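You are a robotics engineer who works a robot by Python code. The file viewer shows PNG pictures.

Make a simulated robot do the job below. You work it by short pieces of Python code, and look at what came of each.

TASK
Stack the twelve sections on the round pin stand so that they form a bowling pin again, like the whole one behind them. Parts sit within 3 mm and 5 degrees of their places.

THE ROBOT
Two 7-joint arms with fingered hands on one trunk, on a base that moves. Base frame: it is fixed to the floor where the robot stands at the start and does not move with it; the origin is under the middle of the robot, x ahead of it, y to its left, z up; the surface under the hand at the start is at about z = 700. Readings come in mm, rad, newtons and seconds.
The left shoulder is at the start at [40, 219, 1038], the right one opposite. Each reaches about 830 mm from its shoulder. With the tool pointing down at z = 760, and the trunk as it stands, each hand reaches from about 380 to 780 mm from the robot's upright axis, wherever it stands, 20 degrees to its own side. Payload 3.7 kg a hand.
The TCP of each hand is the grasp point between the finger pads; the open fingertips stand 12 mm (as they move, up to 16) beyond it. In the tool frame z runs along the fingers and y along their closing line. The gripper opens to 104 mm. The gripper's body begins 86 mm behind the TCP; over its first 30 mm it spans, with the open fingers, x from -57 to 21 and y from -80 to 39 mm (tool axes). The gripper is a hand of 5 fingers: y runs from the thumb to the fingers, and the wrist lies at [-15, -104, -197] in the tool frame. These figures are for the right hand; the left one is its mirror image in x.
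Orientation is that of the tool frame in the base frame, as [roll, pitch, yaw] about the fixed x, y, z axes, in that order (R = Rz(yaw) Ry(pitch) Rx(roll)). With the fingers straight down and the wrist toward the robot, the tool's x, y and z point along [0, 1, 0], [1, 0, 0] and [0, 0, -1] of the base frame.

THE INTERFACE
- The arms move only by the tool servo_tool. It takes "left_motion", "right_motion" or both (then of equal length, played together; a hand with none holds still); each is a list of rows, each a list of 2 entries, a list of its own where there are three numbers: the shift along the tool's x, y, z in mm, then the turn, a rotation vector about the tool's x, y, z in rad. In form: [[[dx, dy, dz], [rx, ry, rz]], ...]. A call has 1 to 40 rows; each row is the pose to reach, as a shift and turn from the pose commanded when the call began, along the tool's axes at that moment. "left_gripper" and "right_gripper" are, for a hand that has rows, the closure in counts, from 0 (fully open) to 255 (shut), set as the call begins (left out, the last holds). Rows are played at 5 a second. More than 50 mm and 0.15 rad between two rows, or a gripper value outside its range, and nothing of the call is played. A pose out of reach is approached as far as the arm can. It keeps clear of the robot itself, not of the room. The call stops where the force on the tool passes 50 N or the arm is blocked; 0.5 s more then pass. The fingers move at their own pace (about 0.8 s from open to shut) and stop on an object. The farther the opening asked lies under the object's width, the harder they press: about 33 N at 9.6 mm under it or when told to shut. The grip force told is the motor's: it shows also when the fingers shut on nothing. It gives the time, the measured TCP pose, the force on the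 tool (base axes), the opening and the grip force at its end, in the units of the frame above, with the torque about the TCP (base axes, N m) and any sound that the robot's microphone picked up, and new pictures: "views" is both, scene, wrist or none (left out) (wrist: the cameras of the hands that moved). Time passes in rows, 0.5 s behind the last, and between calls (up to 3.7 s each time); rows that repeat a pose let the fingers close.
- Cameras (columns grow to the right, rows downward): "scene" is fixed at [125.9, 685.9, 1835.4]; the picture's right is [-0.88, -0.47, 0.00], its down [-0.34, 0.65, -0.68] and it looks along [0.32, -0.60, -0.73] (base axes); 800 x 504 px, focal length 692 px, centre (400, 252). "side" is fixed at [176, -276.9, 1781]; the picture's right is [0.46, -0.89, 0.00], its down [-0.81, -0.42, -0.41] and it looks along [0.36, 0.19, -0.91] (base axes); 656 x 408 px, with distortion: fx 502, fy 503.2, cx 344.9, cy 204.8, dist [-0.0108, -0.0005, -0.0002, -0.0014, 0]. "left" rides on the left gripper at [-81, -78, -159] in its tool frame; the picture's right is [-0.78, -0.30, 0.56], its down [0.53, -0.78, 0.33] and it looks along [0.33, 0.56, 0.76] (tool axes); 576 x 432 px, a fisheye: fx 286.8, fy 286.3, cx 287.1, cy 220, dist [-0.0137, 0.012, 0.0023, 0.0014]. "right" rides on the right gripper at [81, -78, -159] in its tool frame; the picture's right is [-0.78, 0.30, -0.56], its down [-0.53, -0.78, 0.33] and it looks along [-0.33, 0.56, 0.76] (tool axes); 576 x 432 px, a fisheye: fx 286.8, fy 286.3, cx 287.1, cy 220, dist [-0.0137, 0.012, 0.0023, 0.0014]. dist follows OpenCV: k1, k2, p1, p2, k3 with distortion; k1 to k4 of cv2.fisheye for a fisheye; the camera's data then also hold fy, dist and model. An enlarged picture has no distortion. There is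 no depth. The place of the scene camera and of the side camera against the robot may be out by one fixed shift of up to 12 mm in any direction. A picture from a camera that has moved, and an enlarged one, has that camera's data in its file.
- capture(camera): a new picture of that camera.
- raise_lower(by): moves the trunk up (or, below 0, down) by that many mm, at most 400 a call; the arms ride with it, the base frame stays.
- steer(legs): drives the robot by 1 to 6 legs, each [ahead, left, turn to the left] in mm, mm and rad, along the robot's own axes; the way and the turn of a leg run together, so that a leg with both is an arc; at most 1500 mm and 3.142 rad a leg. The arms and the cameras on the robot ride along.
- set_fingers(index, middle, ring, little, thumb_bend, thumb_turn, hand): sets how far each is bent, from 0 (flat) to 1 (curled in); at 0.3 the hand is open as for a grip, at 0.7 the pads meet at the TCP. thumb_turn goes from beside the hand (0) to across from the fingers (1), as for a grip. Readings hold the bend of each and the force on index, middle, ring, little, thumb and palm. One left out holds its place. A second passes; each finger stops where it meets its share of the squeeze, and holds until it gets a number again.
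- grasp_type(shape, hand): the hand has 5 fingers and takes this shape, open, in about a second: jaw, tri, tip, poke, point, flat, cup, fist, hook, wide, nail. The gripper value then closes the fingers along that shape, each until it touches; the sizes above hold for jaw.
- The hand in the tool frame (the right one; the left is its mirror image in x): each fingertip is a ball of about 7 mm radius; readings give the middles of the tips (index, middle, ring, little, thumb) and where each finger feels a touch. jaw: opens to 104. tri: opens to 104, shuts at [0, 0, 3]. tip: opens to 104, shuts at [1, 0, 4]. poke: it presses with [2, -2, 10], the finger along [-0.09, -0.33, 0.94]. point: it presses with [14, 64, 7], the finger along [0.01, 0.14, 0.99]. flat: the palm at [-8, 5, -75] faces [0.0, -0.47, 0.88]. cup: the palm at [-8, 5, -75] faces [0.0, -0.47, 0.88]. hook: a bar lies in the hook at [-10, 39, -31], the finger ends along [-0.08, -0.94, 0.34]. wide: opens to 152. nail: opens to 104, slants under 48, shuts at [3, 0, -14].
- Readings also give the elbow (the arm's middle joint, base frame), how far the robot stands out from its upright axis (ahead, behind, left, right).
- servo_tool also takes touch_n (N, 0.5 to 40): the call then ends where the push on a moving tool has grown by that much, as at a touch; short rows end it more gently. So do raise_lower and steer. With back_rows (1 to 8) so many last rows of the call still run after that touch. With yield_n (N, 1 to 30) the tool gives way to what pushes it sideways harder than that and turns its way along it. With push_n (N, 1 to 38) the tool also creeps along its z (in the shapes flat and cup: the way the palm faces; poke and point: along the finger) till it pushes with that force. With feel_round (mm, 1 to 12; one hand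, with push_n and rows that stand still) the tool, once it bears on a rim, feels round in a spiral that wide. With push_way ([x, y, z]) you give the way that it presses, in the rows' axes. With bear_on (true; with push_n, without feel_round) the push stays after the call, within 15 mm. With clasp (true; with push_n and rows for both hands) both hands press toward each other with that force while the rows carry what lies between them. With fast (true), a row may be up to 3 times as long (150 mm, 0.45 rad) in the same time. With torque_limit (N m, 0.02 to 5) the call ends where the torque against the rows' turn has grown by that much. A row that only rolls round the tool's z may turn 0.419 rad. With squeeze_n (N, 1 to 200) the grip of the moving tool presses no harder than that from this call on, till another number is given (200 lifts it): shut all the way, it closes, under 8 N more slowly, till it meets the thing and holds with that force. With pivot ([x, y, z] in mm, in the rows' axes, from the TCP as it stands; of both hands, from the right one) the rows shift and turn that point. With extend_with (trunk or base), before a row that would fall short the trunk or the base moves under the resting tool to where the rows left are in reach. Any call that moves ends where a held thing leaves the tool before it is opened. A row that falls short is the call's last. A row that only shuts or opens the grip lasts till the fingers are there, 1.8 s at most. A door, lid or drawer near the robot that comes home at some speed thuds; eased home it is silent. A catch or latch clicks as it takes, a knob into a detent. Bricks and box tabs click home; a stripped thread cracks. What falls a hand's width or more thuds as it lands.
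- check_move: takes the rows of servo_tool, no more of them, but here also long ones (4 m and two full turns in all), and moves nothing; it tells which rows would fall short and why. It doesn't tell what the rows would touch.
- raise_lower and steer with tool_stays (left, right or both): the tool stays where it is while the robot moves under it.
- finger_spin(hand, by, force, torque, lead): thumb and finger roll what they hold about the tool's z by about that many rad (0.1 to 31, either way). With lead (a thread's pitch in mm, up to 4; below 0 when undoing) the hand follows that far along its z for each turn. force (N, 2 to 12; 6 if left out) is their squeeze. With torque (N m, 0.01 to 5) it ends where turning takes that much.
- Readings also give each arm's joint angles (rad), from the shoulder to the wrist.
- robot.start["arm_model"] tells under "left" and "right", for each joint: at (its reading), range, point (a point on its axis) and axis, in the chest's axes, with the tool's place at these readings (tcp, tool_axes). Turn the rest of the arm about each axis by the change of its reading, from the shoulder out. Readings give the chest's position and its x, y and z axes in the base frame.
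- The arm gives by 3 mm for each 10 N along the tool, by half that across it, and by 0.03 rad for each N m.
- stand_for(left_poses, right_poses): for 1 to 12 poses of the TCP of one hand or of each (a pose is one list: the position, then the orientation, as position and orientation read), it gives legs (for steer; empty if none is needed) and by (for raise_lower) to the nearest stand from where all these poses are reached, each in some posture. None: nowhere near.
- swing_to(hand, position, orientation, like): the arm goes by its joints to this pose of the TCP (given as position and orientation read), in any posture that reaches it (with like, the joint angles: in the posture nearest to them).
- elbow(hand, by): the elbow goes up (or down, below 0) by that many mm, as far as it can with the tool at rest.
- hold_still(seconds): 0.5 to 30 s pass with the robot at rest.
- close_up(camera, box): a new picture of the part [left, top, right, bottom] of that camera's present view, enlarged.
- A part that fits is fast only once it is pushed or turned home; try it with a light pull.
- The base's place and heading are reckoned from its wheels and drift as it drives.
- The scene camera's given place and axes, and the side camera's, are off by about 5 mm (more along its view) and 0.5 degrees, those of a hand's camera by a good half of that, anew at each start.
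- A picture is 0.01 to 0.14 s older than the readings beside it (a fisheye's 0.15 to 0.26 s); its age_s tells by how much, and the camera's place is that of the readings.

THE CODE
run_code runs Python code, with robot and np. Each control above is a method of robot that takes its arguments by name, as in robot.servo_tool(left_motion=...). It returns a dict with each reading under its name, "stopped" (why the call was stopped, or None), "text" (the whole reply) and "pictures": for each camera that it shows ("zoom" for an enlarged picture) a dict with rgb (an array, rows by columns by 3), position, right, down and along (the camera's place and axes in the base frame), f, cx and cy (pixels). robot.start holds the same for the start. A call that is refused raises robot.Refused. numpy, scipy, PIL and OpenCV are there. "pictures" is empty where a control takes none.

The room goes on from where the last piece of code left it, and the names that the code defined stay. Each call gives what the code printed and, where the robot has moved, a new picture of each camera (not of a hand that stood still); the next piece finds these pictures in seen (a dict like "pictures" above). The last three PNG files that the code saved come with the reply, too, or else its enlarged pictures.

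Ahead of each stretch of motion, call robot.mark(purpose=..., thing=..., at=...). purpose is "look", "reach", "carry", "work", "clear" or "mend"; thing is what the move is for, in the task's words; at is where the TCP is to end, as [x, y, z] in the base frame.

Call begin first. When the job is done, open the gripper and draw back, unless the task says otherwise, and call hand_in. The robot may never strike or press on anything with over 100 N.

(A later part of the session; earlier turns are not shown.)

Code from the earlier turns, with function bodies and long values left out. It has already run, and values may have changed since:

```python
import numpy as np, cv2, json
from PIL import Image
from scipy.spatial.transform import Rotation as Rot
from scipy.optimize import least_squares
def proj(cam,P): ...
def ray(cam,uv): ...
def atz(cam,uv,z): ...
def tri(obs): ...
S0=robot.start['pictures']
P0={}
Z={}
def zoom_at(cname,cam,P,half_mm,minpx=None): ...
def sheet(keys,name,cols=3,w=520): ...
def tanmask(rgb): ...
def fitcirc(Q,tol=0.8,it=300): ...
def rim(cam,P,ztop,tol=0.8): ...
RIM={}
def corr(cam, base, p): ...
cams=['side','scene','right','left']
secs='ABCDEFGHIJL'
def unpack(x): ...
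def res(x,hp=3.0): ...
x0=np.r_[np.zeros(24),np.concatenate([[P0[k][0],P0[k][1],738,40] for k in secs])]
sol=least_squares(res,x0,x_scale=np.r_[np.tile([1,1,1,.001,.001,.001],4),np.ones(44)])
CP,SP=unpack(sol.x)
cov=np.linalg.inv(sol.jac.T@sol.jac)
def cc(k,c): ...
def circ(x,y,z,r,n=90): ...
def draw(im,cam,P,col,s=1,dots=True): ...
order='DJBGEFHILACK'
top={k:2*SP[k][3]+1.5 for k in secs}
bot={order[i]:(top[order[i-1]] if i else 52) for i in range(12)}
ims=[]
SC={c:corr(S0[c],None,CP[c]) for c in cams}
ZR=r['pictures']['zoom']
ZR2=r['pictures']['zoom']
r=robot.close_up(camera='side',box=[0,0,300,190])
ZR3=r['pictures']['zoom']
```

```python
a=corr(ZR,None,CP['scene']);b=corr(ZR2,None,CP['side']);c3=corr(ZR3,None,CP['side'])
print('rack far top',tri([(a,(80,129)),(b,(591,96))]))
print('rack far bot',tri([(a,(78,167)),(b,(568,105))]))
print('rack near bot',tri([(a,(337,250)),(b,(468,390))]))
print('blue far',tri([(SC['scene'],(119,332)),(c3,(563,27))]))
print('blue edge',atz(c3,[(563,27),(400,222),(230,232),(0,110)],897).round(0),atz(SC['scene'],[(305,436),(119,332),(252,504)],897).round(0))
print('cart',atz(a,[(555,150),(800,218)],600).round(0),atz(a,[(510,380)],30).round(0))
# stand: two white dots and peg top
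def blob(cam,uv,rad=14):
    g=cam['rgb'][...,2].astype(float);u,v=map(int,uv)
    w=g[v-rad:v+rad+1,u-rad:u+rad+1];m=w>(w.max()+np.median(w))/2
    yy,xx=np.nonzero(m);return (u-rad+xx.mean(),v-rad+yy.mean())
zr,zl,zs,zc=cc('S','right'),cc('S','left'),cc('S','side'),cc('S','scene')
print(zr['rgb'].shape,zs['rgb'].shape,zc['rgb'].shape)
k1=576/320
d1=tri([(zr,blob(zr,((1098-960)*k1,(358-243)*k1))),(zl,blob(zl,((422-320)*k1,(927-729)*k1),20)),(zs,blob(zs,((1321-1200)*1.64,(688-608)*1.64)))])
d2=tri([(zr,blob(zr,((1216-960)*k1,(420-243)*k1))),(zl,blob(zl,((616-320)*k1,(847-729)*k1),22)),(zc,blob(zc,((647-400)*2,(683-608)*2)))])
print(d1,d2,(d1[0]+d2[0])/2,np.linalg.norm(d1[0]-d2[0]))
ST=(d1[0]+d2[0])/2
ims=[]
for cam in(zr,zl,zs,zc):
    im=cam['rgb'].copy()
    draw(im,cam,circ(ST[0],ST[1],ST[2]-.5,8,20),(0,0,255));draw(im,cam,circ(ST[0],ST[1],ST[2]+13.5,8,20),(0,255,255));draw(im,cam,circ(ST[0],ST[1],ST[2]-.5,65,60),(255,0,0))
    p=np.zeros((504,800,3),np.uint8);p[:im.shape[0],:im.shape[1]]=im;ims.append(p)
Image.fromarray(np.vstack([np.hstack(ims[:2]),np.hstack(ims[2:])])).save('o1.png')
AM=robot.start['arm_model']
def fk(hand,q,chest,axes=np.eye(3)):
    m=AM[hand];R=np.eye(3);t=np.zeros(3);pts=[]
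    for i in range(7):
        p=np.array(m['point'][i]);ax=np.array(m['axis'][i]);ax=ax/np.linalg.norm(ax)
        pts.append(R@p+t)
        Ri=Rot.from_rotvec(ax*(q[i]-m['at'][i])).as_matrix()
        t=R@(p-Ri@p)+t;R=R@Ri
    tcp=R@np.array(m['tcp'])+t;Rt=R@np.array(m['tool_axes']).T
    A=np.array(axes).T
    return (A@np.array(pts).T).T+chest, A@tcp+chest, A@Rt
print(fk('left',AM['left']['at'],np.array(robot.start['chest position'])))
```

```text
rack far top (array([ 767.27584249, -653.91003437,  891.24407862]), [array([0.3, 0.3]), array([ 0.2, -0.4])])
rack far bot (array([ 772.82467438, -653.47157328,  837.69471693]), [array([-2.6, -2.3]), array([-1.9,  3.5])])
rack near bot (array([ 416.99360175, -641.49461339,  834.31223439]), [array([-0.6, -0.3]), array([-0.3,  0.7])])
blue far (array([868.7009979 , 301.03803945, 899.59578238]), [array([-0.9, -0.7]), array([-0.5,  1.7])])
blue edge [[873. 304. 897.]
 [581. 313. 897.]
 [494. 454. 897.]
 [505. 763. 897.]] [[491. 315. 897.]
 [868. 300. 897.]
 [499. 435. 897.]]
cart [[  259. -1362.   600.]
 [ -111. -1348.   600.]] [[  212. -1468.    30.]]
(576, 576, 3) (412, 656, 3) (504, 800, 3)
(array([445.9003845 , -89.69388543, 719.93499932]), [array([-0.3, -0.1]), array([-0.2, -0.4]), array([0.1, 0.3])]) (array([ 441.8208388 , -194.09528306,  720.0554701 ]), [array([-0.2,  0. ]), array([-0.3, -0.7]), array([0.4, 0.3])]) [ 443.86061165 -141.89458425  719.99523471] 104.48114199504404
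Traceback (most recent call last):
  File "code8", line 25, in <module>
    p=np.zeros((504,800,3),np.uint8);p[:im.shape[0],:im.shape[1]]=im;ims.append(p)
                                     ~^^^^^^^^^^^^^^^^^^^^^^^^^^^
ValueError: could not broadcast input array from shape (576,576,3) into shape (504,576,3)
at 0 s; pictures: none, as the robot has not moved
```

```python
ims=[]
for cam in(zr,zl,zs,zc):
    im=cam['rgb'].copy()
    draw(im,cam,circ(ST[0],ST[1],ST[2]-.5,8,20),(0,0,255));draw(im,cam,circ(ST[0],ST[1],ST[2]+13.5,8,20),(0,255,255));draw(im,cam,circ(ST[0],ST[1],ST[2]-.5,65,60),(255,0,0))
    p=np.zeros((576,800,3),np.uint8);p[:im.shape[0],:im.shape[1]]=im;ims.append(p)
Image.fromarray(np.vstack([np.hstack(ims[:2]),np.hstack(ims[2:])])).save('o1.png')
AM=robot.start['arm_model']
def fk(hand,q,chest,axes=np.eye(3)):
    m=AM[hand];R=np.eye(3);t=np.zeros(3);pts=[]
    for i in range(7):
        p=np.array(m['point'][i]);ax=np.array(m['axis'][i]);ax=ax/np.linalg.norm(ax)
        pts.append(R@p+t)
        Ri=Rot.from_rotvec(ax*(q[i]-m['at'][i])).as_matrix()
        t=R@(p-Ri@p)+t;R=R@Ri
    tcp=R@np.array(m['tcp'])+t;Rt=R@np.array(m['tool_axes']).T
    A=np.array(axes).T
    return (A@np.array(pts).T).T+chest, A@tcp+chest, A@Rt
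print(fk('left',AM['left']['at'],np.array(robot.start['chest position'])))
def Rdown(psi):
    # psi: heading of tool y (thumb->fingers), 0 = straight ahead
    return Rot.from_euler('xyz',[np.pi,0,np.pi/2+psi]).as_matrix()
def pose_of(r,h):
    return np.array(r[h+'_position'],float),Rot.from_euler('xyz',r[h+'_orientation']).as_matrix()
def row(p0,R0,p,R):
    return [list(map(float,R0.T@(np.array(p)-p0))),list(map(float,Rot.from_matrix(R0.T@R).as_rotvec()))]
for h,k,ps in [('left','D',0),('left','A',.3),('left','C',.3),('right','H',-.4),('right','K',-.4)]:
    p0,R0=pose_of(robot.start,h);P=np.r_[(SP[k][:2] if k!='K' else [450,-512]),743]
    r=robot.check_move(**{h+'_motion':[row(p0,R0,P,Rdown(ps))]})
    print(k,r['text'])
print(r.keys())
```

```text
(array([[  39.6,  150.3, 1037.8],
       [  39.6,  218.9, 1037.7],
       [ 117.1,  272.6, 1025.4],
       [ 308.3,  386.1, 1008.9],
       [ 336.5,  317. , 1069.1],
       [ 355.7,  160. , 1190.1],
       [ 388.9,  160. , 1146.2]]), array([460.5, 145. , 993. ]), array([[-1.0e-04,  1.0e+00,  2.1e-03],
       [ 1.0e+00,  1.0e-04, -5.0e-04],
       [-5.0e-04,  2.1e-03, -1.0e+00]]))
D every row is in reach
left fingertips at the last pose, as now bent (base frame): [[512.0, 215.0, 741.0], [513.0, 232.0, 740.0], [514.0, 249.0, 744.0], [511.0, 264.0, 763.0], [395.0, 221.0, 742.0]]
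A every row is in reach
left fingertips at the last pose, as now bent (base frame): [[777.0, 244.0, 742.0], [773.0, 260.0, 741.0], [769.0, 277.0, 745.0], [761.0, 290.0, 764.0], [663.0, 215.0, 742.0]]
C every row is in reach
left fingertips at the last pose, as now bent (base frame): [[637.0, 252.0, 741.0], [633.0, 269.0, 740.0], [629.0, 285.0, 744.0], [622.0, 299.0, 763.0], [524.0, 224.0, 742.0]]
H right hand would fall short: row 1 (row 1: joint 7 at its end (1 is at the shoulder); short by 58.0 mm and 0.035 rad; no clear posture reaches the last pose from here; it does with the base 100.0 mm ahead and 0.0 to the left; with extend_with the robot looks for a place from which the rows are in reach)
right fingertips at the last pose, as now bent (base frame): [[802.0, -508.0, 741.0], [796.0, -524.0, 740.0], [790.0, -540.0, 744.0], [782.0, -553.0, 763.0], [692.0, -468.0, 742.0]]
K every row is in reach
right fingertips at the last pose, as now bent (base frame): [[505.0, -528.0, 741.0], [499.0, -544.0, 740.0], [493.0, -559.0, 744.0], [485.0, -572.0, 762.0], [395.0, -487.0, 741.0]]
dict_keys(['stopped', 'text', 'every row is in reach', 'right fingertips at the last pose, as now bent (base frame)', 'pictures'])
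at 0 s; pictures: scene, side, o1.png
```

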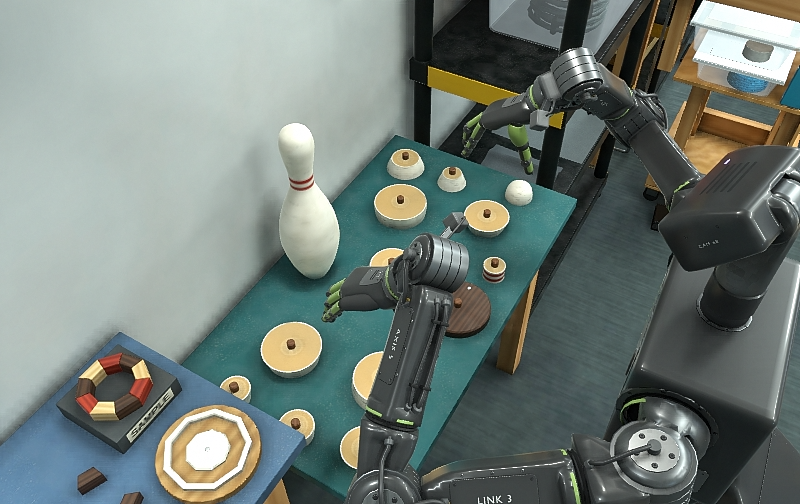

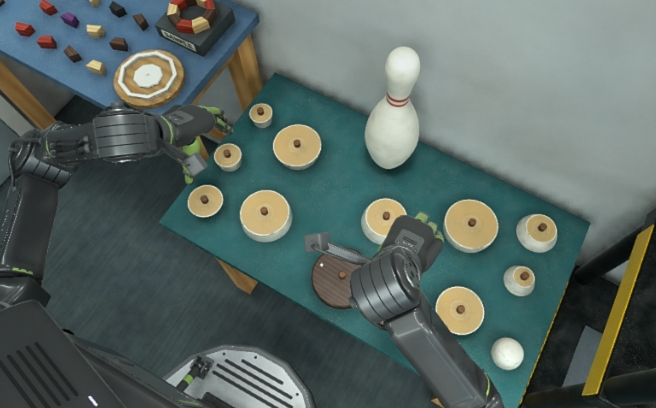

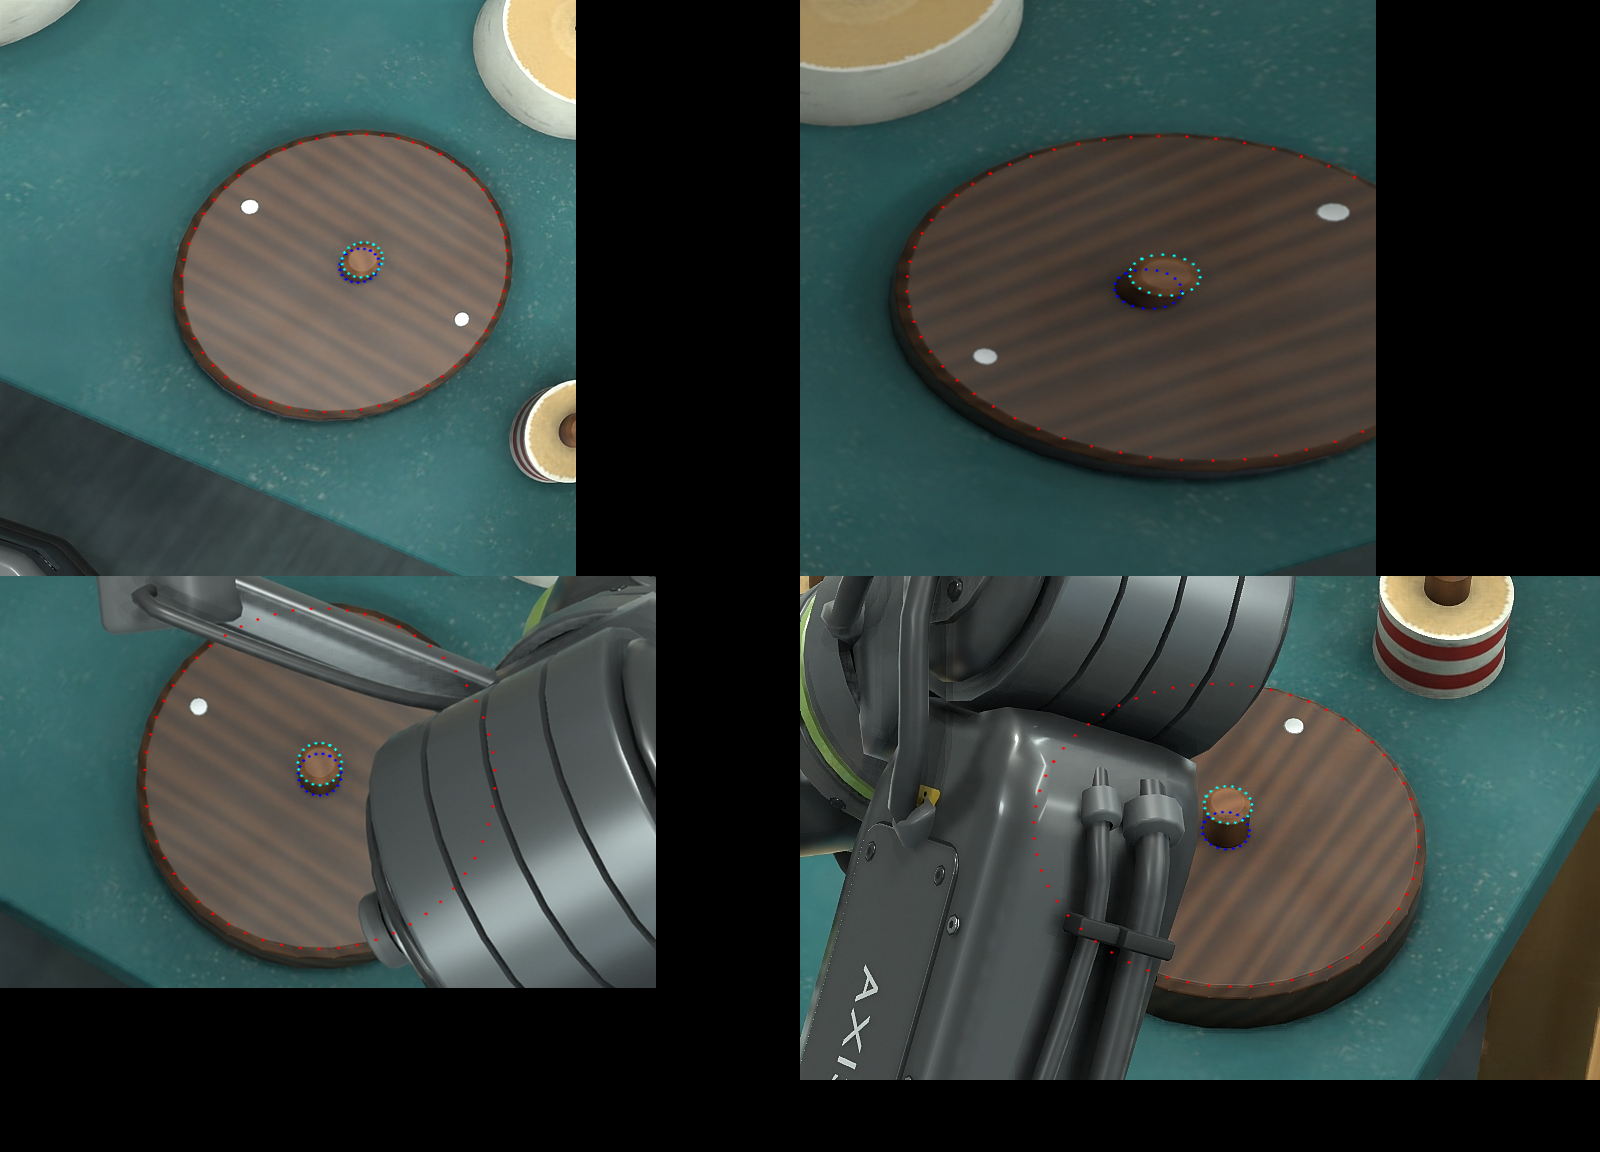

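```python
import time
def fkJ(hand,q):
    m=AM[hand];R=np.eye(3);t=np.zeros(3);pts=[];axs=[]
    for i in range(7):
        p=PT[hand][i];ax=AX[hand][i]
        pts.append(R@p+t);axs.append(R@ax)
        a=q[i]-m['at'][i];K=KK[hand][i];Ri=np.eye(3)+np.sin(a)*K+(1-np.cos(a))*K@K
        t=R@(p-Ri@p)+t;R=R@Ri
    tcp=R@np.array(m['tcp'])+t;Rt=R@np.array(m['tool_axes']).T
    pts=np.array(pts);axs=np.array(axs)
    J=np.vstack([np.cross(axs,tcp-pts).T/300,axs.T])
    return pts,tcp,Rt,J
PT={h:np.array(AM[h]['point']) for h in AM};AX={h:np.array(AM[h]['axis'])/np.linalg.norm(AM[h]['axis'],axis=1,keepdims=True) for h in AM}
KK={h:[np.array([[0,-a[2],a[1]],[a[2],0,-a[0]],[-a[1],a[0],0]]) for a in AX[h]] for h in AM}
RG={h:np.array(AM[h]['range']) for h in AM}
def ik(hand,p,R,chest,q0=None,it=120,null=0.05):
    q=np.array(AM[hand]['at'] if q0 is None else q0,float);lo,hi=RG[hand].T
    for k in range(it):
        pts,t,Rt,J=fkJ(hand,q)
        E=R@Rt.T;w=cv2.Rodrigues(E)[0][:,0]
        e=np.r_[(np.array(p)-chest-t)/300,w]
        n=np.linalg.norm(e)
        if n>0.15:e=e*0.15/n
        Jp=J.T@np.linalg.inv(J@J.T+1e-4*np.eye(6))
        g=np.exp(-(q-lo)/0.25)-np.exp(-(hi-q)/0.25)
        dq=Jp@e+((np.eye(7)-Jp@J)@g*null*3 if k<it-8 else 0)
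        q=np.clip(q+dq,lo,hi)
    pts,t,Rt,J=fkJ(hand,q)
    return q,np.linalg.norm(p-chest-t),np.minimum(q-lo,hi-q),pts+chest
POS={k:SP[k][:3].copy() for k in secs};POS['K']=np.array([451,-512,731.])
hand_of={k:('left' if k in 'DBEAC' else 'right') for k in order}
t0=time.time()
for base in[(0,0,1037),(60,-130,1037),(60,-130,1130),(60,-130,1233)]:
    ch=np.array(base,float);print('--- base',base)
    for i,k in enumerate(order):
        h=hand_of[k];sh=ch+PT[h][1]
        s=''
        for P in(np.r_[POS[k][:2],743],np.r_[ST[:2],719+31.5*(i+1)+12+20]):
            ps=np.arctan2(P[1]-sh[1],P[0]-sh[0])
            q,e,m,pts=ik(h,P,Rdown(ps),ch)
            s+=f' | psi {ps:.2f} err {e:.0f} m {m.min():.2f} j{m.argmin()+1} el {pts[3].round(0)}'
        print(k,h[0],s)
print(time.time()-t0)
```

```text
--- base (0, 0, 1037)
D l  | psi 0.00 err 0 m 0.36 j4 el [190. 482. 940.] | psi -0.73 err 0 m 0.50 j2 el [349. 231. 973.]
J r  | psi -0.38 err 0 m 0.50 j5 el [ 135. -516.  983.] | psi 0.19 err 0 m 0.30 j4 el [ 250. -454. 1012.]
B l  | psi -0.18 err 0 m 0.70 j2 el [333. 295. 945.] | psi -0.73 err 0 m 0.50 j2 el [ 356.  231. 1030.]
G r  | psi -0.20 err 0 m 0.51 j7 el [ 296. -399.  995.] | psi 0.19 err 0 m 0.30 j4 el [ 251. -454. 1056.]
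E l  | psi -0.29 err 0 m 0.59 j4 el [279. 396. 929.] | psi -0.73 err 0 m 0.50 j2 el [ 352.  231. 1085.]
F r  | psi 0.09 err 0 m 0.65 j5 el [ 300. -394.  991.] | psi 0.19 err 0 m 0.36 j4 el [ 246. -450. 1102.]
H r  | psi -0.37 err 600 m 0.00 j4 el [ 186. -494.  983.] | psi 0.19 err 0 m 0.40 j4 el [ 242. -447. 1123.]
I r  | psi -0.44 err 0 m 0.56 j7 el [ 231. -467.  990.] | psi 0.19 err 0 m 0.45 j4 el [ 237. -443. 1142.]
L r  | psi -0.13 err 0 m 0.24 j4 el [ 147. -510.  970.] | psi 0.19 err 0 m 0.52 j4 el [ 232. -438. 1161.]
A l  | psi 0.02 err 0 m 0.69 j4 el [330. 314. 953.] | psi -0.73 err 0 m 0.46 j2 el [ 316.  217. 1192.]
C l  | psi 0.04 err 0 m 0.84 j6 el [247. 436. 934.] | psi -0.73 err 0 m 0.43 j2 el [ 306.  211. 1209.]
K r  | psi -0.62 err 0 m 0.56 j5 el [  81. -532. 1012.] | psi 0.19 err 0 m 0.47 j6 el [ 219. -415. 1210.]
--- base (60, -130, 1037)
D l  | psi 0.35 err 0 m 0.23 j4 el [147. 401. 998.] | psi -0.59 err 0 m 0.33 j4 el [380. 222. 972.]
J r  | psi -0.13 err 0 m 0.29 j4 el [ 214. -637.  970.] | psi 0.54 err 0 m 0.26 j4 el [ 377. -501. 1032.]
B l  | psi 0.03 err 0 m 0.88 j6 el [331. 279. 934.] | psi -0.59 err 0 m 0.31 j4 el [ 388.  221. 1040.]
G r  | psi 0.00 err 0 m 0.67 j5 el [ 350. -537.  991.] | psi 0.54 err 0 m 0.27 j4 el [ 373. -501. 1085.]
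E l  | psi -0.02 err 0 m 0.29 j4 el [244. 355. 941.] | psi -0.59 err 0 m 0.34 j4 el [ 381.  222. 1100.]
F r  | psi 0.34 err 0 m 0.59 j5 el [ 387. -475.  993.] | psi 0.54 err 0 m 0.32 j4 el [ 360. -502. 1132.]
H r  | psi -0.22 err 0 m 0.47 j7 el [ 357. -528.  995.] | psi 0.54 err 0 m 0.36 j4 el [ 353. -501. 1152.]
I r  | psi -0.27 err 0 m 0.57 j5 el [ 259. -616.  980.] | psi 0.54 err 0 m 0.42 j4 el [ 345. -500. 1170.]
L r  | psi 0.25 err 0 m 0.06 j4 el [ 278. -597.  954.] | psi 0.54 err 0 m 0.48 j4 el [ 337. -497. 1187.]
A l  | psi 0.22 err 0 m 0.97 j6 el [328. 287. 941.] | psi -0.59 err 0 m 0.60 j4 el [ 340.  215. 1202.]
C l  | psi 0.30 err 0 m 0.72 j4 el [222. 371. 955.] | psi -0.59 err 0 m 0.62 j6 el [ 331.  210. 1217.]
K r  | psi -0.43 err 0 m 0.27 j4 el [ 132. -664. 1015.] | psi 0.54 err 0 m 0.56 j6 el [ 314. -481. 1230.]
--- base (60, -130, 1130)
D l  | psi 0.35 err 0 m 0.40 j4 el [ 158.  391. 1049.] | psi -0.59 err 0 m 0.44 j4 el [341. 221. 974.]
J r  | psi -0.13 err 0 m 0.11 j5 el [ 214. -624. 1021.] | psi 0.54 err 0 m 0.31 j5 el [ 368. -499. 1053.]
B l  | psi 0.03 err 0 m 1.03 j2 el [324. 260. 985.] | psi -0.59 err 0 m 0.35 j4 el [ 370.  222. 1032.]
G r  | psi 0.00 err 0 m 0.56 j5 el [ 354. -517. 1044.] | psi 0.54 err 0 m 0.28 j4 el [ 376. -500. 1101.]
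E l  | psi -0.02 err 0 m 0.44 j4 el [229. 342. 988.] | psi -0.59 err 0 m 0.31 j4 el [ 386.  221. 1101.]
F r  | psi 0.34 err 0 m 0.43 j5 el [ 382. -459. 1040.] | psi 0.54 err 0 m 0.26 j4 el [ 376. -501. 1153.]
H r  | psi -0.22 err 0 m 0.40 j7 el [ 367. -494. 1042.] | psi 0.54 err 0 m 0.27 j4 el [ 373. -501. 1179.]
I r  | psi -0.27 err 0 m 0.43 j5 el [ 269. -601. 1040.] | psi 0.54 err 0 m 0.29 j4 el [ 367. -502. 1204.]
L r  | psi 0.25 err 8 m 0.00 j5 el [ 250. -589.  988.] | psi 0.54 err 0 m 0.32 j4 el [ 360. -502. 1226.]
A l  | psi 0.22 err 0 m 0.87 j4 el [329. 263. 998.] | psi -0.59 err 0 m 0.41 j4 el [ 365.  221. 1242.]
C l  | psi 0.30 err 0 m 0.86 j4 el [ 223.  356. 1010.] | psi -0.59 err 0 m 0.47 j4 el [ 357.  220. 1262.]
K r  | psi -0.43 err 0 m 0.10 j5 el [ 148. -655. 1063.] | psi 0.54 err 0 m 0.48 j4 el [ 336. -497. 1280.]
--- base (60, -130, 1233)
D l  | psi 0.35 err 0 m 0.67 j4 el [ 167.  367. 1095.] | psi -0.59 err 0 m 0.67 j4 el [ 297.  212. 1017.]
J r  | psi -0.13 err 18 m 0.00 j5 el [ 208. -596. 1068.] | psi 0.54 err 0 m 0.05 j5 el [ 343. -491. 1089.]
B l  | psi 0.03 err 0 m 0.88 j2 el [ 324.  219. 1051.] | psi -0.59 err 0 m 0.52 j4 el [ 322.  219. 1049.]
G r  | psi 0.00 err 0 m 0.51 j5 el [ 358. -472. 1098.] | psi 0.54 err 0 m 0.20 j5 el [ 360. -497. 1130.]
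E l  | psi -0.02 err 0 m 0.72 j4 el [ 220.  316. 1046.] | psi -0.59 err 0 m 0.41 j4 el [ 353.  222. 1096.]
F r  | psi 0.34 err 0 m 0.29 j5 el [ 371. -425. 1089.] | psi 0.54 err 0 m 0.32 j4 el [ 371. -500. 1173.]
H r  | psi -0.22 err 819 m 0.00 j1 el [ 354. -508. 1335.] | psi 0.54 err 0 m 0.28 j4 el [ 375. -500. 1197.]
I r  | psi -0.27 err 0 m 0.30 j5 el [ 286. -567. 1099.] | psi 0.54 err 0 m 0.27 j4 el [ 377. -501. 1223.]
L r  | psi 0.25 err 48 m 0.00 j5 el [ 203. -564. 1025.] | psi 0.54 err 0 m 0.26 j4 el [ 377. -501. 1249.]
A l  | psi 0.22 err 0 m 0.30 j4 el [ 355.  186. 1072.] | psi -0.59 err 0 m 0.31 j4 el [ 386.  221. 1261.]
C l  | psi 0.30 err 0 m 1.13 j4 el [ 232.  326. 1068.] | psi -0.59 err 0 m 0.33 j4 el [ 382.  222. 1290.]
K r  | psi -0.43 err 21 m 0.00 j5 el [ 148. -629. 1093.] | psi 0.54 err 0 m 0.31 j4 el [ 362. -502. 1323.]
5.001694679260254
at 0 s; pictures: none, as the robot has not moved
```

```python
robot.mark(purpose='reach',thing='bottom section of the pin',at=[454,220,745])
r=robot.steer(legs=[[48,-100,0]])
print(r['text'])
r=robot.grasp_type(shape='tri',hand='left')
r=robot.grasp_type(shape='tri',hand='right')
print(r['text']);LAST=r
```

```text
clock: 1.8
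left_position: [509.7, 44.8, 992.2]
left_orientation: [-3.139, -0.001, 1.574]
left_wrist_force: [-0.2, -0.1, -0.1]
left_moment: [0.01, -0.03, 0.02]
left_opening: 103.6
left_finger_force: 0.0
left_shape: jaw
left_bend: [0.3, 0.3, 0.3, 0.3, 0.3, 0.97]
left_finger forces: [0.1, 0.1, 0.0, 0.0, 0.0, 0.0]
left_fingertips: [[-6.3, 57.2, 2.6], [11.1, 59.6, 4.1], [28.2, 60.6, -0.2], [42.3, 57.3, -18.9], [-0.2, -59.4, 2.0]]
left_joint angles: [1.412, 0.599, -0.813, 2.033, 1.049, -2.012, 1.059]
left_elbow: [353.6, 287.1, 1012.6]
right_position: [477.5, -340.2, 1029.1]
right_orientation: [-3.139, -0.003, 1.575]
right_wrist_force: [-0.4, 0.4, 1.2]
right_moment: [-0.02, 0.0, -0.01]
right_opening: 103.4
right_finger_force: 0.0
right_shape: jaw
right_bend: [0.3, 0.3, 0.3, 0.3, 0.3, 0.97]
right_finger forces: [0.0, 0.1, 0.0, 0.1, 0.1, 0.0]
right_fingertips: [[5.6, 57.4, 2.2], [-11.3, 58.9, 4.1], [-27.9, 59.2, -0.7], [-42.7, 56.7, -18.4], [0.9, -59.3, 1.7]]
right_joint angles: [1.478, 0.915, -0.714, 2.087, -1.848, 1.965, -2.213]
right_elbow: [295.0, -561.5, 1034.3]
trunk travel left (down, up): [-275.0, 196.0]
robot x, y, heading: [44.7, -102.8, 0.005]
stands out: [538.0, 409.0, 462.0, 541.0]
chest position: [51.0, -101.0, 1037.0]
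chest axes: [[1.0, 0.0031, -0.0015], [-0.0031, 1.0, 0.0004], [0.0015, -0.0004, 1.0]]
clock: 3.6
left_position: [509.8, 45.0, 992.1]
left_orientation: [-3.139, -0.001, 1.574]
left_wrist_force: [0.3, 0.0, -0.4]
left_moment: [-0.04, 0.02, 0.01]
left_opening: 101.8
left_finger_force: 0.0
left_shape: tri
left_bend: [0.31, 0.3, 0.95, 0.96, 0.3, 0.97]
left_finger forces: [0.1, 0.1, 0.0, 0.1, 0.0, 0.1]
left_fingertips: [[-10.0, 57.8, 2.4], [9.0, 59.3, 4.1], [25.1, -6.6, -55.2], [35.8, -7.5, -62.2], [-0.1, -60.4, 1.9]]
left_joint angles: [1.412, 0.6, -0.813, 2.033, 1.049, -2.012, 1.059]
left_elbow: [353.6, 287.1, 1012.6]
right_position: [477.6, -340.1, 1029.1]
right_orientation: [-3.139, -0.001, 1.575]
right_wrist_force: [0.8, -0.8, 0.3]
right_moment: [0.0, 0.02, -0.02]
right_opening: 102.0
right_finger_force: 0.1
right_shape: tri
right_bend: [0.31, 0.3, 0.93, 0.93, 0.3, 0.97]
right_finger forces: [0.1, 0.0, 0.0, 0.1, 0.0, 0.0]
right_fingertips: [[9.2, 57.8, 3.3], [-8.8, 59.4, 4.4], [-25.1, -7.1, -52.1], [-37.5, -8.7, -57.4], [0.9, -59.3, 1.7]]
right_joint angles: [1.478, 0.915, -0.716, 2.087, -1.85, 1.965, -2.213]
right_elbow: [295.3, -562.1, 1035.0]
trunk travel left (down, up): [-275.0, 196.0]
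robot x, y, heading: [44.7, -102.7, 0.005]
stands out: [538.0, 409.0, 462.0, 541.0]
chest position: [50.9, -101.0, 1037.0]
chest axes: [[1.0, 0.0032, -0.0015], [-0.0032, 1.0, 0.0005], [0.0015, -0.0005, 1.0]]
at 4 s; pictures: scene, right, left, side
```

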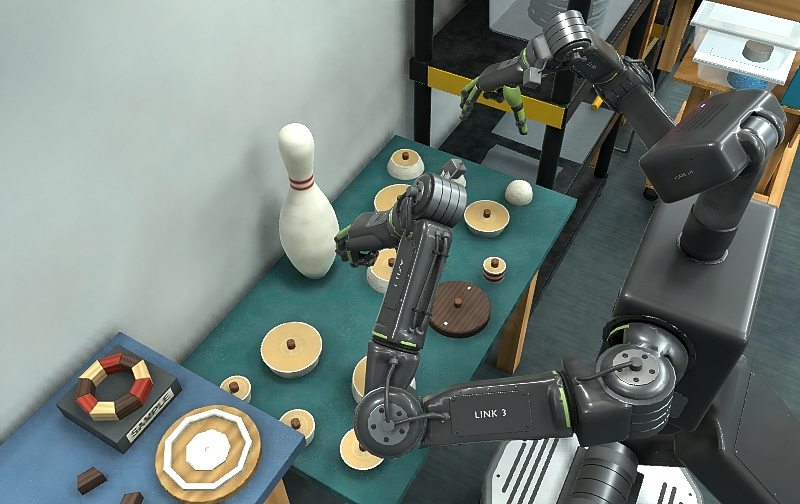

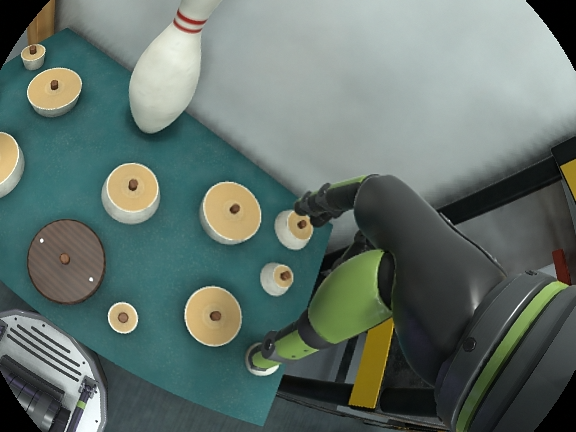

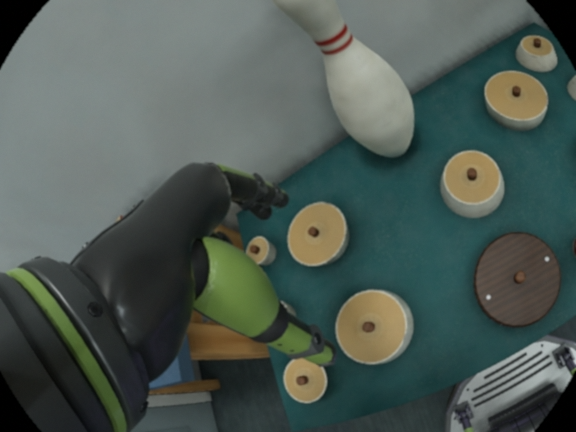

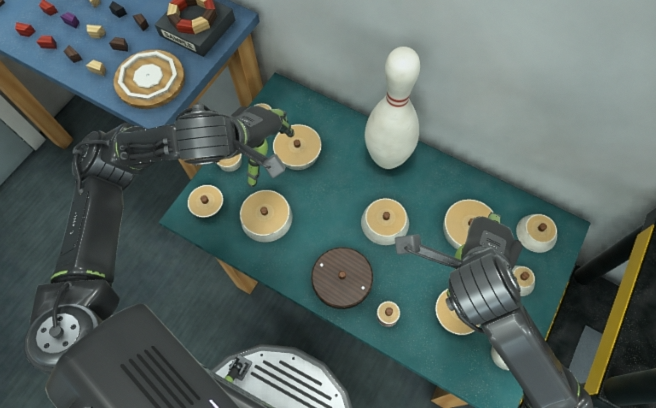

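```python
OBS=[]  # dicts: k, c, cam, pose, ep, pts, grp
for (k,c),pts in RIM.items():
    OBS.append(dict(k=k,c=c,cam=Z[(k,c)],pose=pose_of(robot.start,c) if c in('left','right') else None,ep=0,pts=pts[::3]))
DOTS=[]
PAR={'side':CP['side'].copy(),'scene':CP['scene'].copy(),'left':np.zeros(6),'right':np.zeros(6),'odo':np.zeros(3)}
def fix(cam,c,pose=None,ep=1,par=None):
    par=par or PAR;p=par[c]
    if c in('side','scene'):return corr(cam,None,p)
    R=pose[1];o=corr(cam,None,np.r_[R@p[:3],R@p[3:]])
    if ep==0:
        od=par['odo'];Rz=Rot.from_rotvec([0,0,od[2]]).as_matrix()
        o['position']=Rz@o['position']+[od[0],od[1],0]
        for a in('right','down','along'):o[a]=Rz@o[a]
    return o
def shot(c,P,half,pose=None):
    # enlarged picture of camera c round point P
    base=robot.capture(camera=c)['pictures'][c]
    cam=fix(base,c,pose);H,W=base['rgb'].shape[:2]
    d=P-cam['position'];dist=np.linalg.norm(d);d=d/dist
    e1=np.cross(d,[0.3,0.5,0.1]);e1/=np.linalg.norm(e1);e2=np.cross(d,e1)
    a=np.linspace(0,6.28,24);uv=proj(cam,P+half*(np.outer(np.cos(a),e1)+np.outer(np.sin(a),e2)))
    lo=uv.min(0);hi=uv.max(0)
    box=[int(max(0,lo[0])),int(max(0,lo[1])),int(min(W,hi[0]+1)),int(min(H,hi[1]+1))]
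    return robot.close_up(camera=c,box=box)['pictures']['zoom']
def observe(k,c,r,P=None,add=True,show=None):
    P=POS[k] if P is None else P
    pose=pose_of(r,c) if c in('left','right') else None
    z=shot(c,P,RAD[k]+14,pose)
    cam=fix(z,c,pose)
    try:o=rim(cam,P,P[2])
    except Exception as e:o=None
    if o is None: print(k,c,'no rim');return None
    print(k,c,o[0].round(1),'dia',round(2*o[1],1),'(%.1f)'%(2*RAD[k]),'n',len(o[2]))
    ob=dict(k=k,c=c,cam=z,pose=pose,ep=1,pts=o[2][::max(1,len(o[2])//40)])
    if add and abs(o[1]-RAD[k])<2.5:OBS.append(ob)
    if show:
        im=z['rgb'].copy()
        for u in o[2]:cv2.circle(im,(int(u[0]),int(u[1])),1,(255,0,0),-1)
        Image.fromarray(im).save(show)
    return ob
RAD={k:SP[k][3] for k in secs}
for k in 'BFGHIJL':observe(k,'right',LAST)
for k in 'ABDEFGH':observe(k,'left',LAST)
for k in 'FL':observe(k,'side',LAST)
for k in 'D':observe(k,'scene',LAST)
def bundle(verbose=True):
    ks=sorted({o['k'] for o in OBS})
    grp=sorted({(o['c'],tuple(o['pose'][0].round(0))) for o in OBS if o['pose'] is not None})
    gi={g:i for i,g in enumerate(grp)};n0=27+4*len(ks)
    def un(x):
        par={c:x[6*i:6*i+6] for i,c in enumerate(cams)};par['odo']=x[24:27]
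        return par,{k:x[27+4*i:31+4*i] for i,k in enumerate(ks)},x[n0:].reshape(-1,6)
    def f(x):
        par,sp,g=un(x);out=[]
        for o in OBS:
            cam=fix({kk:v for kk,v in o['cam'].items() if kk!='rgb'},o['c'],o['pose'],o['ep'],par)
            if o['pose'] is not None: cam=corr(cam,None,g[gi[(o['c'],tuple(o['pose'][0].round(0)))]])
            s=sp[o['k']];Q=atz(cam,o['pts'],s[2])[:,:2]
            out.append((np.linalg.norm(Q-s[:2],axis=1)-s[3])/0.25*np.sqrt(8/40))
        for c in cams:
            fx=c in('side','scene')
            out.append(par[c][:3]/(9 if fx else 2.0));out.append(par[c][3:]/np.radians(0.5 if fx else 0.28))
        out.append(par['odo']/[5,5,0.01])
        out.append((g/[.5,.5,.5,.0015,.0015,.0015]).ravel())
        zs=np.array([sp[k][2] for k in ks if k in secs]);out.append((zs-zs.mean())/0.7)
        return np.concatenate(out)
    x0=np.r_[np.concatenate([PAR[c] for c in cams]),PAR['odo'],np.concatenate([np.r_[POS[k],RAD[k]] for k in ks]),np.zeros(6*len(grp))]
    s=least_squares(f,x0,x_scale='jac',max_nfev=12)
    par,sp,g=un(s.x);PAR.update({k:v.copy() for k,v in par.items()})
    sd=np.sqrt(np.diag(np.linalg.inv(s.jac.T@s.jac)))
    for i,k in enumerate(ks):
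        POS[k]=sp[k][:3].copy();RAD[k]=sp[k][3]
        if verbose:print(k,POS[k].round(1),round(2*RAD[k],1),sd[27+4*i:30+4*i].round(1))
    if verbose:
        for c in cams:print(c,PAR[c][:3].round(1),np.degrees(PAR[c][3:]).round(2))
        print('odo',PAR['odo'].round(4),'rms',np.sqrt(np.mean(s.fun**2)))
t0=time.time();bundle();print(time.time()-t0)
```

```text
B right [675.5  99.1] dia 113.7 (115.4) n 120
F right [ 605.6 -171.1] dia 91.1 (92.1) n 120
G right [ 679.1 -348.4] dia 118.0 (118.9) n 116
H right [ 741.4 -492. ] dia 67.2 (67.9) n 88
I right [ 617.1 -494.3] dia 45.5 (45.9) n 119
J right [ 487.6 -399.3] dia 99.9 (100.3) n 119
L right [ 413.8 -268.7] dia 45.7 (45.8) n 116
A left [715.  232.8] dia 55.2 (55.5) n 91
B left [676.8 106.9] dia 114.9 (115.4) n 119
D left [451.  221.7] dia 79.1 (79.4) n 92
E left [489.3  84.9] dia 110.4 (110.7) n 117
F left [ 606.7 -165.4] dia 91.6 (92.1) n 119
G left [ 681.  -342.6] dia 117.9 (118.9) n 119
H left [ 743.3 -485.9] dia 67.4 (67.9) n 112
F side [ 609.9 -168.4] dia 92.2 (92.1) n 120
L side [ 416.5 -266.6] dia 46.2 (45.8) n 119
D scene [454.  221.1] dia 79.7 (79.4) n 70
A [718.3 231.8 733. ] 55.4 [2.7 2.8 3.2]
B [679.9 105.5 732.8] 115.0 [2.4 2.2 3.2]
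C [578.9 240.2 731.2] 62.8 [2.1 2.7 3.2]
D [453.8 220.4 730.7] 79.2 [1.8 2.6 3.2]
E [491.9  83.5 732.3] 110.3 [1.7 2.  3.2]
F [ 609.2 -167.2  732.6] 91.8 [2.  1.6 3.2]
G [ 683.7 -345.2  733.2] 118.6 [2.4 2.1 3.2]
H [ 746.5 -489.7  731.6] 67.7 [2.8 2.8 3.2]
I [ 620.9 -491.7  731.7] 45.8 [2.3 2.8 3.2]
J [ 490.6 -396.2  731.4] 100.0 [1.8 2.2 3.2]
L [ 416.6 -265.4  733. ] 45.8 [1.5 1.7 3.2]
side [ -1.  -10.1   2.5] [-0.   -0.11 -0.11]
scene [  4.3 -10.7  -7.2] [ 0.41 -0.36  0.17]
right [ 1.7 -0.6 -0.8] [-0.35  0.1  -0.11]
left [-0.7  0.4  0.6] [-0.22 -0.02  0.09]
odo [0.2997 0.331  0.0012] rms 0.31571919782993546
4.188071250915527
at 4 s; pictures: 088_zoom.png, 090_zoom.png, 092_zoom.png
```

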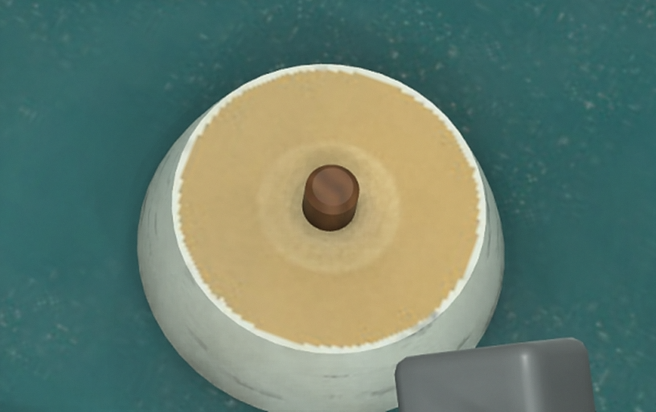

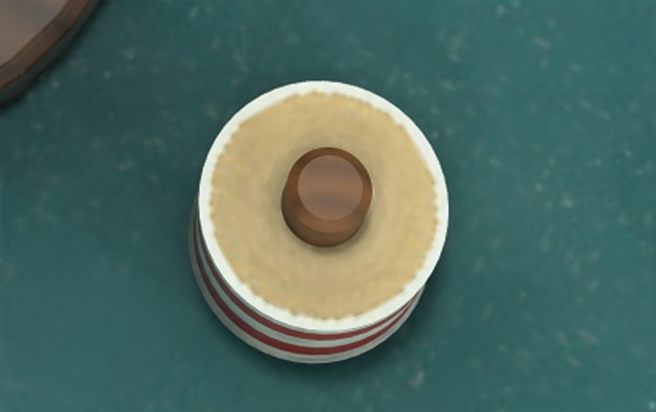

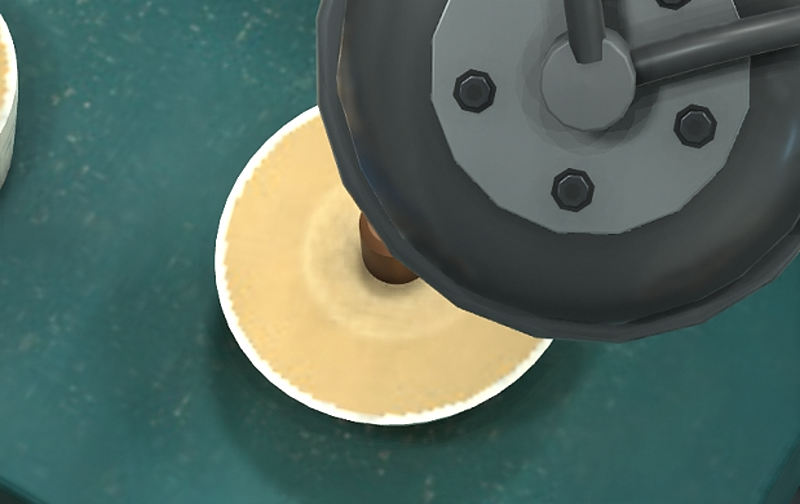

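```python
from scipy.spatial.transform import Slerp
def smooth_poly(W,rad=45):
    W=[np.array(w,float) for w in W];out=[W[0]]
    for i in range(1,len(W)-1):
        a,b,c=W[i-1],W[i],W[i+1];la=np.linalg.norm(a-b);lc=np.linalg.norm(c-b)
        ra=min(rad,la*(0.95 if i==1 else 0.5));rc=min(rad,lc*(0.95 if i==len(W)-2 else 0.5))
        p=b+(a-b)/la*ra;q=b+(c-b)/lc*rc
        for t in np.linspace(0,1,14):out.append((1-t)**2*p+2*t*(1-t)*b+t*t*q)
    out.append(W[-1]);return np.array(out)
def prof(n,ramp=0.3):
    t=np.linspace(0,1,400);v=np.minimum(1,np.minimum(t,1-t)/ramp);v=np.sin(v*np.pi/2)**1.2+0.02
    s=np.r_[0,np.cumsum((v[1:]+v[:-1])/2)];s/=s[-1];return np.interp(np.arange(1,n+1)/n,t,s)
def plan(h,W,R1,n=None,rad=45,vmax=44,turn=(0.0,1.0),r=None):
    p0,R0=pose_of(r or LAST,h)
    C=smooth_poly([p0]+list(W),rad);L=np.r_[0,np.cumsum(np.linalg.norm(np.diff(C,axis=0),axis=1))]
    rv=Rot.from_matrix(R0.T@R1).as_rotvec()
    for m in ([n] if n else range(2,41)):
        s=prof(m);P=np.stack([np.interp(s*L[-1],L,C[:,i]) for i in range(3)],1)
        u=np.clip((s-turn[0])/(turn[1]-turn[0]),0,1)
        if np.linalg.norm(np.diff(np.vstack([p0,P]),axis=0),axis=1).max()<=vmax and np.diff(np.r_[0,u]).max()*np.linalg.norm(rv)<=0.13:break
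    Rs=[R0@Rot.from_rotvec(rv*x).as_matrix() for x in u]
    return dict(rows=[row(p0,R0,p,R) for p,R in zip(P,Rs)],P=P,R=Rs)
def both(specs):
    pl={h:plan(h,**s) for h,s in specs.items()};n=max(len(p['rows']) for p in pl.values())
    return {h:plan(h,n=n,**s) for h,s in specs.items()}
def brief(r,hs):
    print('t',r['clock'],'stopped',r['stopped'])
    for h in hs:
        p,R=pose_of(r,h)
        print(h,p,'psi %.3f'%np.arctan2(R[1,1],R[0,1]),'z',R[:2,2].round(3),'F',r[h+'_wrist_force'],'M',r[h+'_moment'],'open',r[h+'_opening'],'grip',r[h+'_finger_force'],r[h+'_finger forces'])
        t=r[h+'_fingertips'];print('   tips',t[0],t[1],t[4],'elbow',r[h+'_elbow'],'q',r[h+'_joint angles'])
    print('chest',r['chest position'],[l for l in r['text'].split('\n') if any(w in l.lower() for w in('sound','heard','short','thud','click','slip','touch'))])
def go(pl,check=True,**kw):
    global LAST
    a={h+'_motion':p['rows'] for h,p in pl.items()}
    if check:
        c=robot.check_move(**a)
        if 'every row is in reach' not in c['text']: print(c['text']);raise RuntimeError('reach')
    LAST=robot.servo_tool(**a,**kw);brief(LAST,pl.keys());return LAST
pl=both({'left':dict(W=[[454,220,850],[454,220,783]],R1=Rdown(0.1),rad=70),
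         'right':dict(W=[[490.6,-396,850],[490.6,-396,783]],R1=Rdown(0.0),rad=70)})
print(len(pl['left']['rows']))
robot.mark(purpose='reach',thing='bottom section (left hand) and second section (right hand)',at=[454,220,783])
r=go(pl,left_gripper=155,right_gripper=155)
observe('D','left',LAST,show='a.png');observe('J','right',LAST,show='b.png')
```

```text
9
t 6.7 stopped None
left [450.7 222.9 784.4] psi 0.099 z [-0.    -0.003] F [0.9, 0.2, -0.4] M [-0.02, 0.02, 0.04] open 41.1 grip 0.1 [0.1, 0.0, 0.0, 0.0, 0.1, 0.0]
   tips [-8.5, 26.9, 4.7] [9.0, 26.1, 4.2] [0.3, -28.1, 2.9] elbow [138.1, 431.0, 1006.1] q [0.857, 1.443, -1.045, 2.306, 0.822, -1.14, 1.089]
right [ 489.5 -398.7  785.8] psi 0.004 z [-0.003  0.001] F [0.0, -0.3, 0.5] M [0.02, 0.03, 0.02] open 40.9 grip 0.0 [0.0, 0.1, 0.0, 0.1, 0.1, 0.1]
   tips [9.1, 26.4, 4.4] [-9.3, 27.4, 2.9] [-0.1, -28.7, 3.1] elbow [177.1, -620.7, 981.5] q [0.883, 1.295, -1.005, 2.192, -2.279, 1.176, -2.199]
chest [50.0, -100.3, 1038.7] []
D left [453.3 221.5] dia 79.7 (79.2) n 100
J right [ 489.6 -396.6] dia 100.2 (100.0) n 106
at 7 s; pictures: scene, right, left, side, a.png, b.png
```

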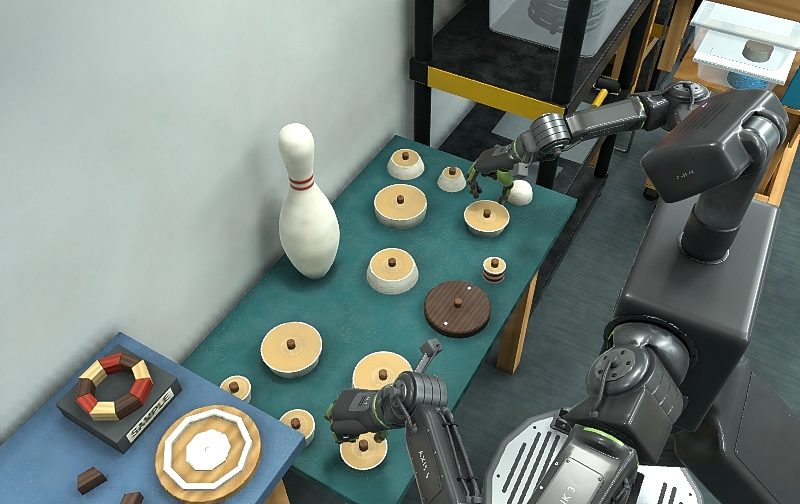

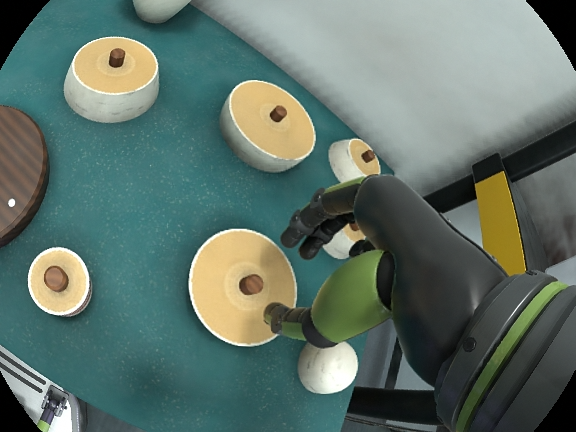

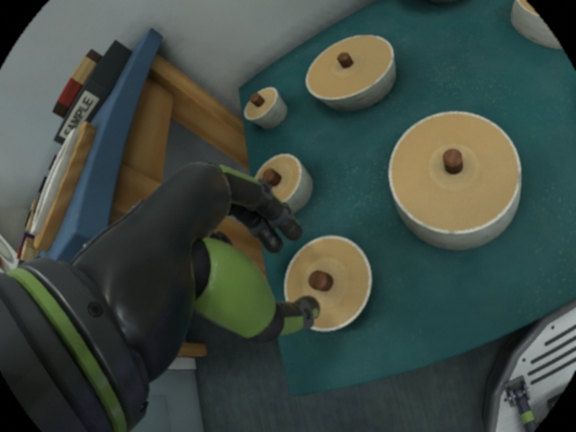

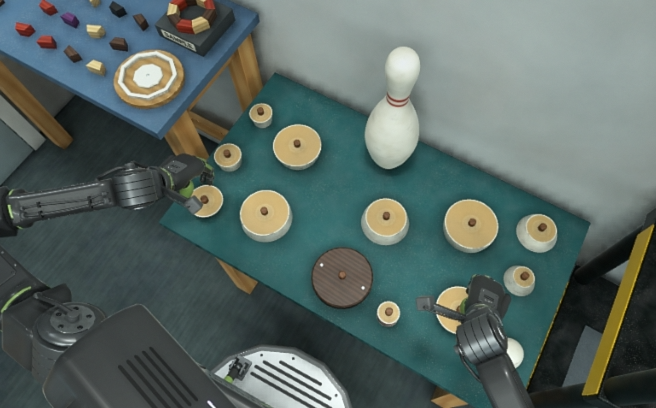

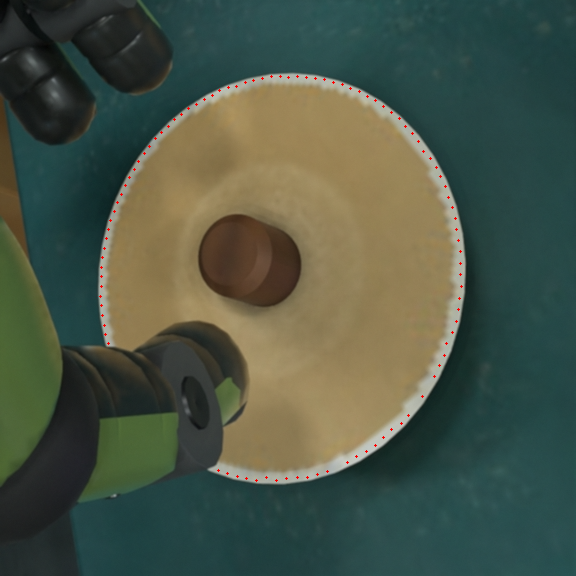

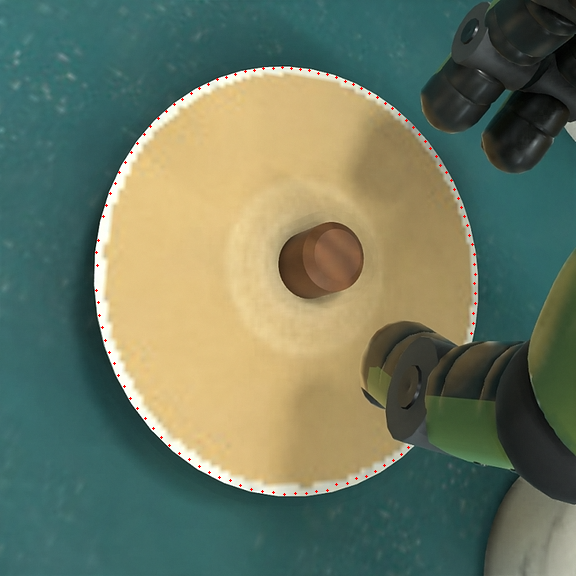

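```python
c=robot.capture(camera='left');print(c['text'])
for k in 'EB':observe(k,'left',LAST)
for k in 'LFG':observe(k,'right',LAST)
bundle()
ims=[]
for h in('left','right'):
    p,R=pose_of(LAST,h);z=shot(h,p,45,(p,R));cam=fix(z,h,(p,R));im=z['rgb'].copy()
    for i in(0,1,4):
        T=p+R@np.array(LAST[h+'_fingertips'][i]);d=T-cam['position'];d/=np.linalg.norm(d)
        e1=np.cross(d,[0,0,1]);e1/=np.linalg.norm(e1);e2=np.cross(d,e1);a=np.linspace(0,6.28,30)
        draw(im,cam,T+7*(np.outer(np.cos(a),e1)+np.outer(np.sin(a),e2)),(255,255,0))
    k='D' if h=='left' else 'J'
    draw(im,cam,circ(*POS[k],8,30),(0,0,255));draw(im,cam,circ(*(POS[k]+[0,0,12]),8,30),(0,255,255));draw(im,cam,circ(*(POS[k]+[0,0,14]),6,30),(255,0,0))
    ims.append(im)
Image.fromarray(np.hstack(ims)).save('o1.png')
```

```text
taken
E left [491.5  83.7] dia 111.1 (110.3) n 117
B left [680.9 105.6] dia 115.9 (115.0) n 119
L right [ 415.8 -265.4] dia 45.4 (45.8) n 119
F right [ 609.2 -167.2] dia 92.1 (91.8) n 120
G right [ 682.9 -345.9] dia 118.7 (118.6) n 118
A [716.3 231.1 734. ] 55.2 [1.8 1.8 1.6]
B [678.1 105.  733.8] 114.8 [1.6 1.6 1.6]
C [577.3 239.4 732.2] 62.7 [1.7 1.6 1.6]
D [452.4 219.6 731.8] 79.1 [1.6 1.5 1.6]
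E [490.5  82.9 733.4] 110.1 [1.5 1.5 1.6]
F [ 607.8 -167.1  733.8] 91.6 [1.5 1.5 1.6]
G [ 682.3 -344.7  734.1] 118.3 [1.6 1.7 1.6]
H [ 745.1 -488.9  732.4] 67.6 [1.8 1.8 1.6]
I [ 619.8 -491.   732.6] 45.7 [1.7 1.7 1.6]
J [ 489.7 -395.8  732.3] 99.8 [1.6 1.5 1.6]
L [ 415.7 -265.3  733.8] 45.6 [1.5 1.4 1.6]
side [ -1.1 -10.1   1.5] [-0.   -0.09 -0.07]
scene [  3.2 -12.8  -8.7] [ 0.41 -0.37  0.21]
right [ 2.  -0.9 -0.9] [-0.34  0.08 -0.19]
left [-1.4 -0.   0.6] [-0.17 -0.01  0.03]
odo [-0.1632  0.3807  0.0007] rms 0.3213233981494224
at 7 s; pictures: o1.png
```

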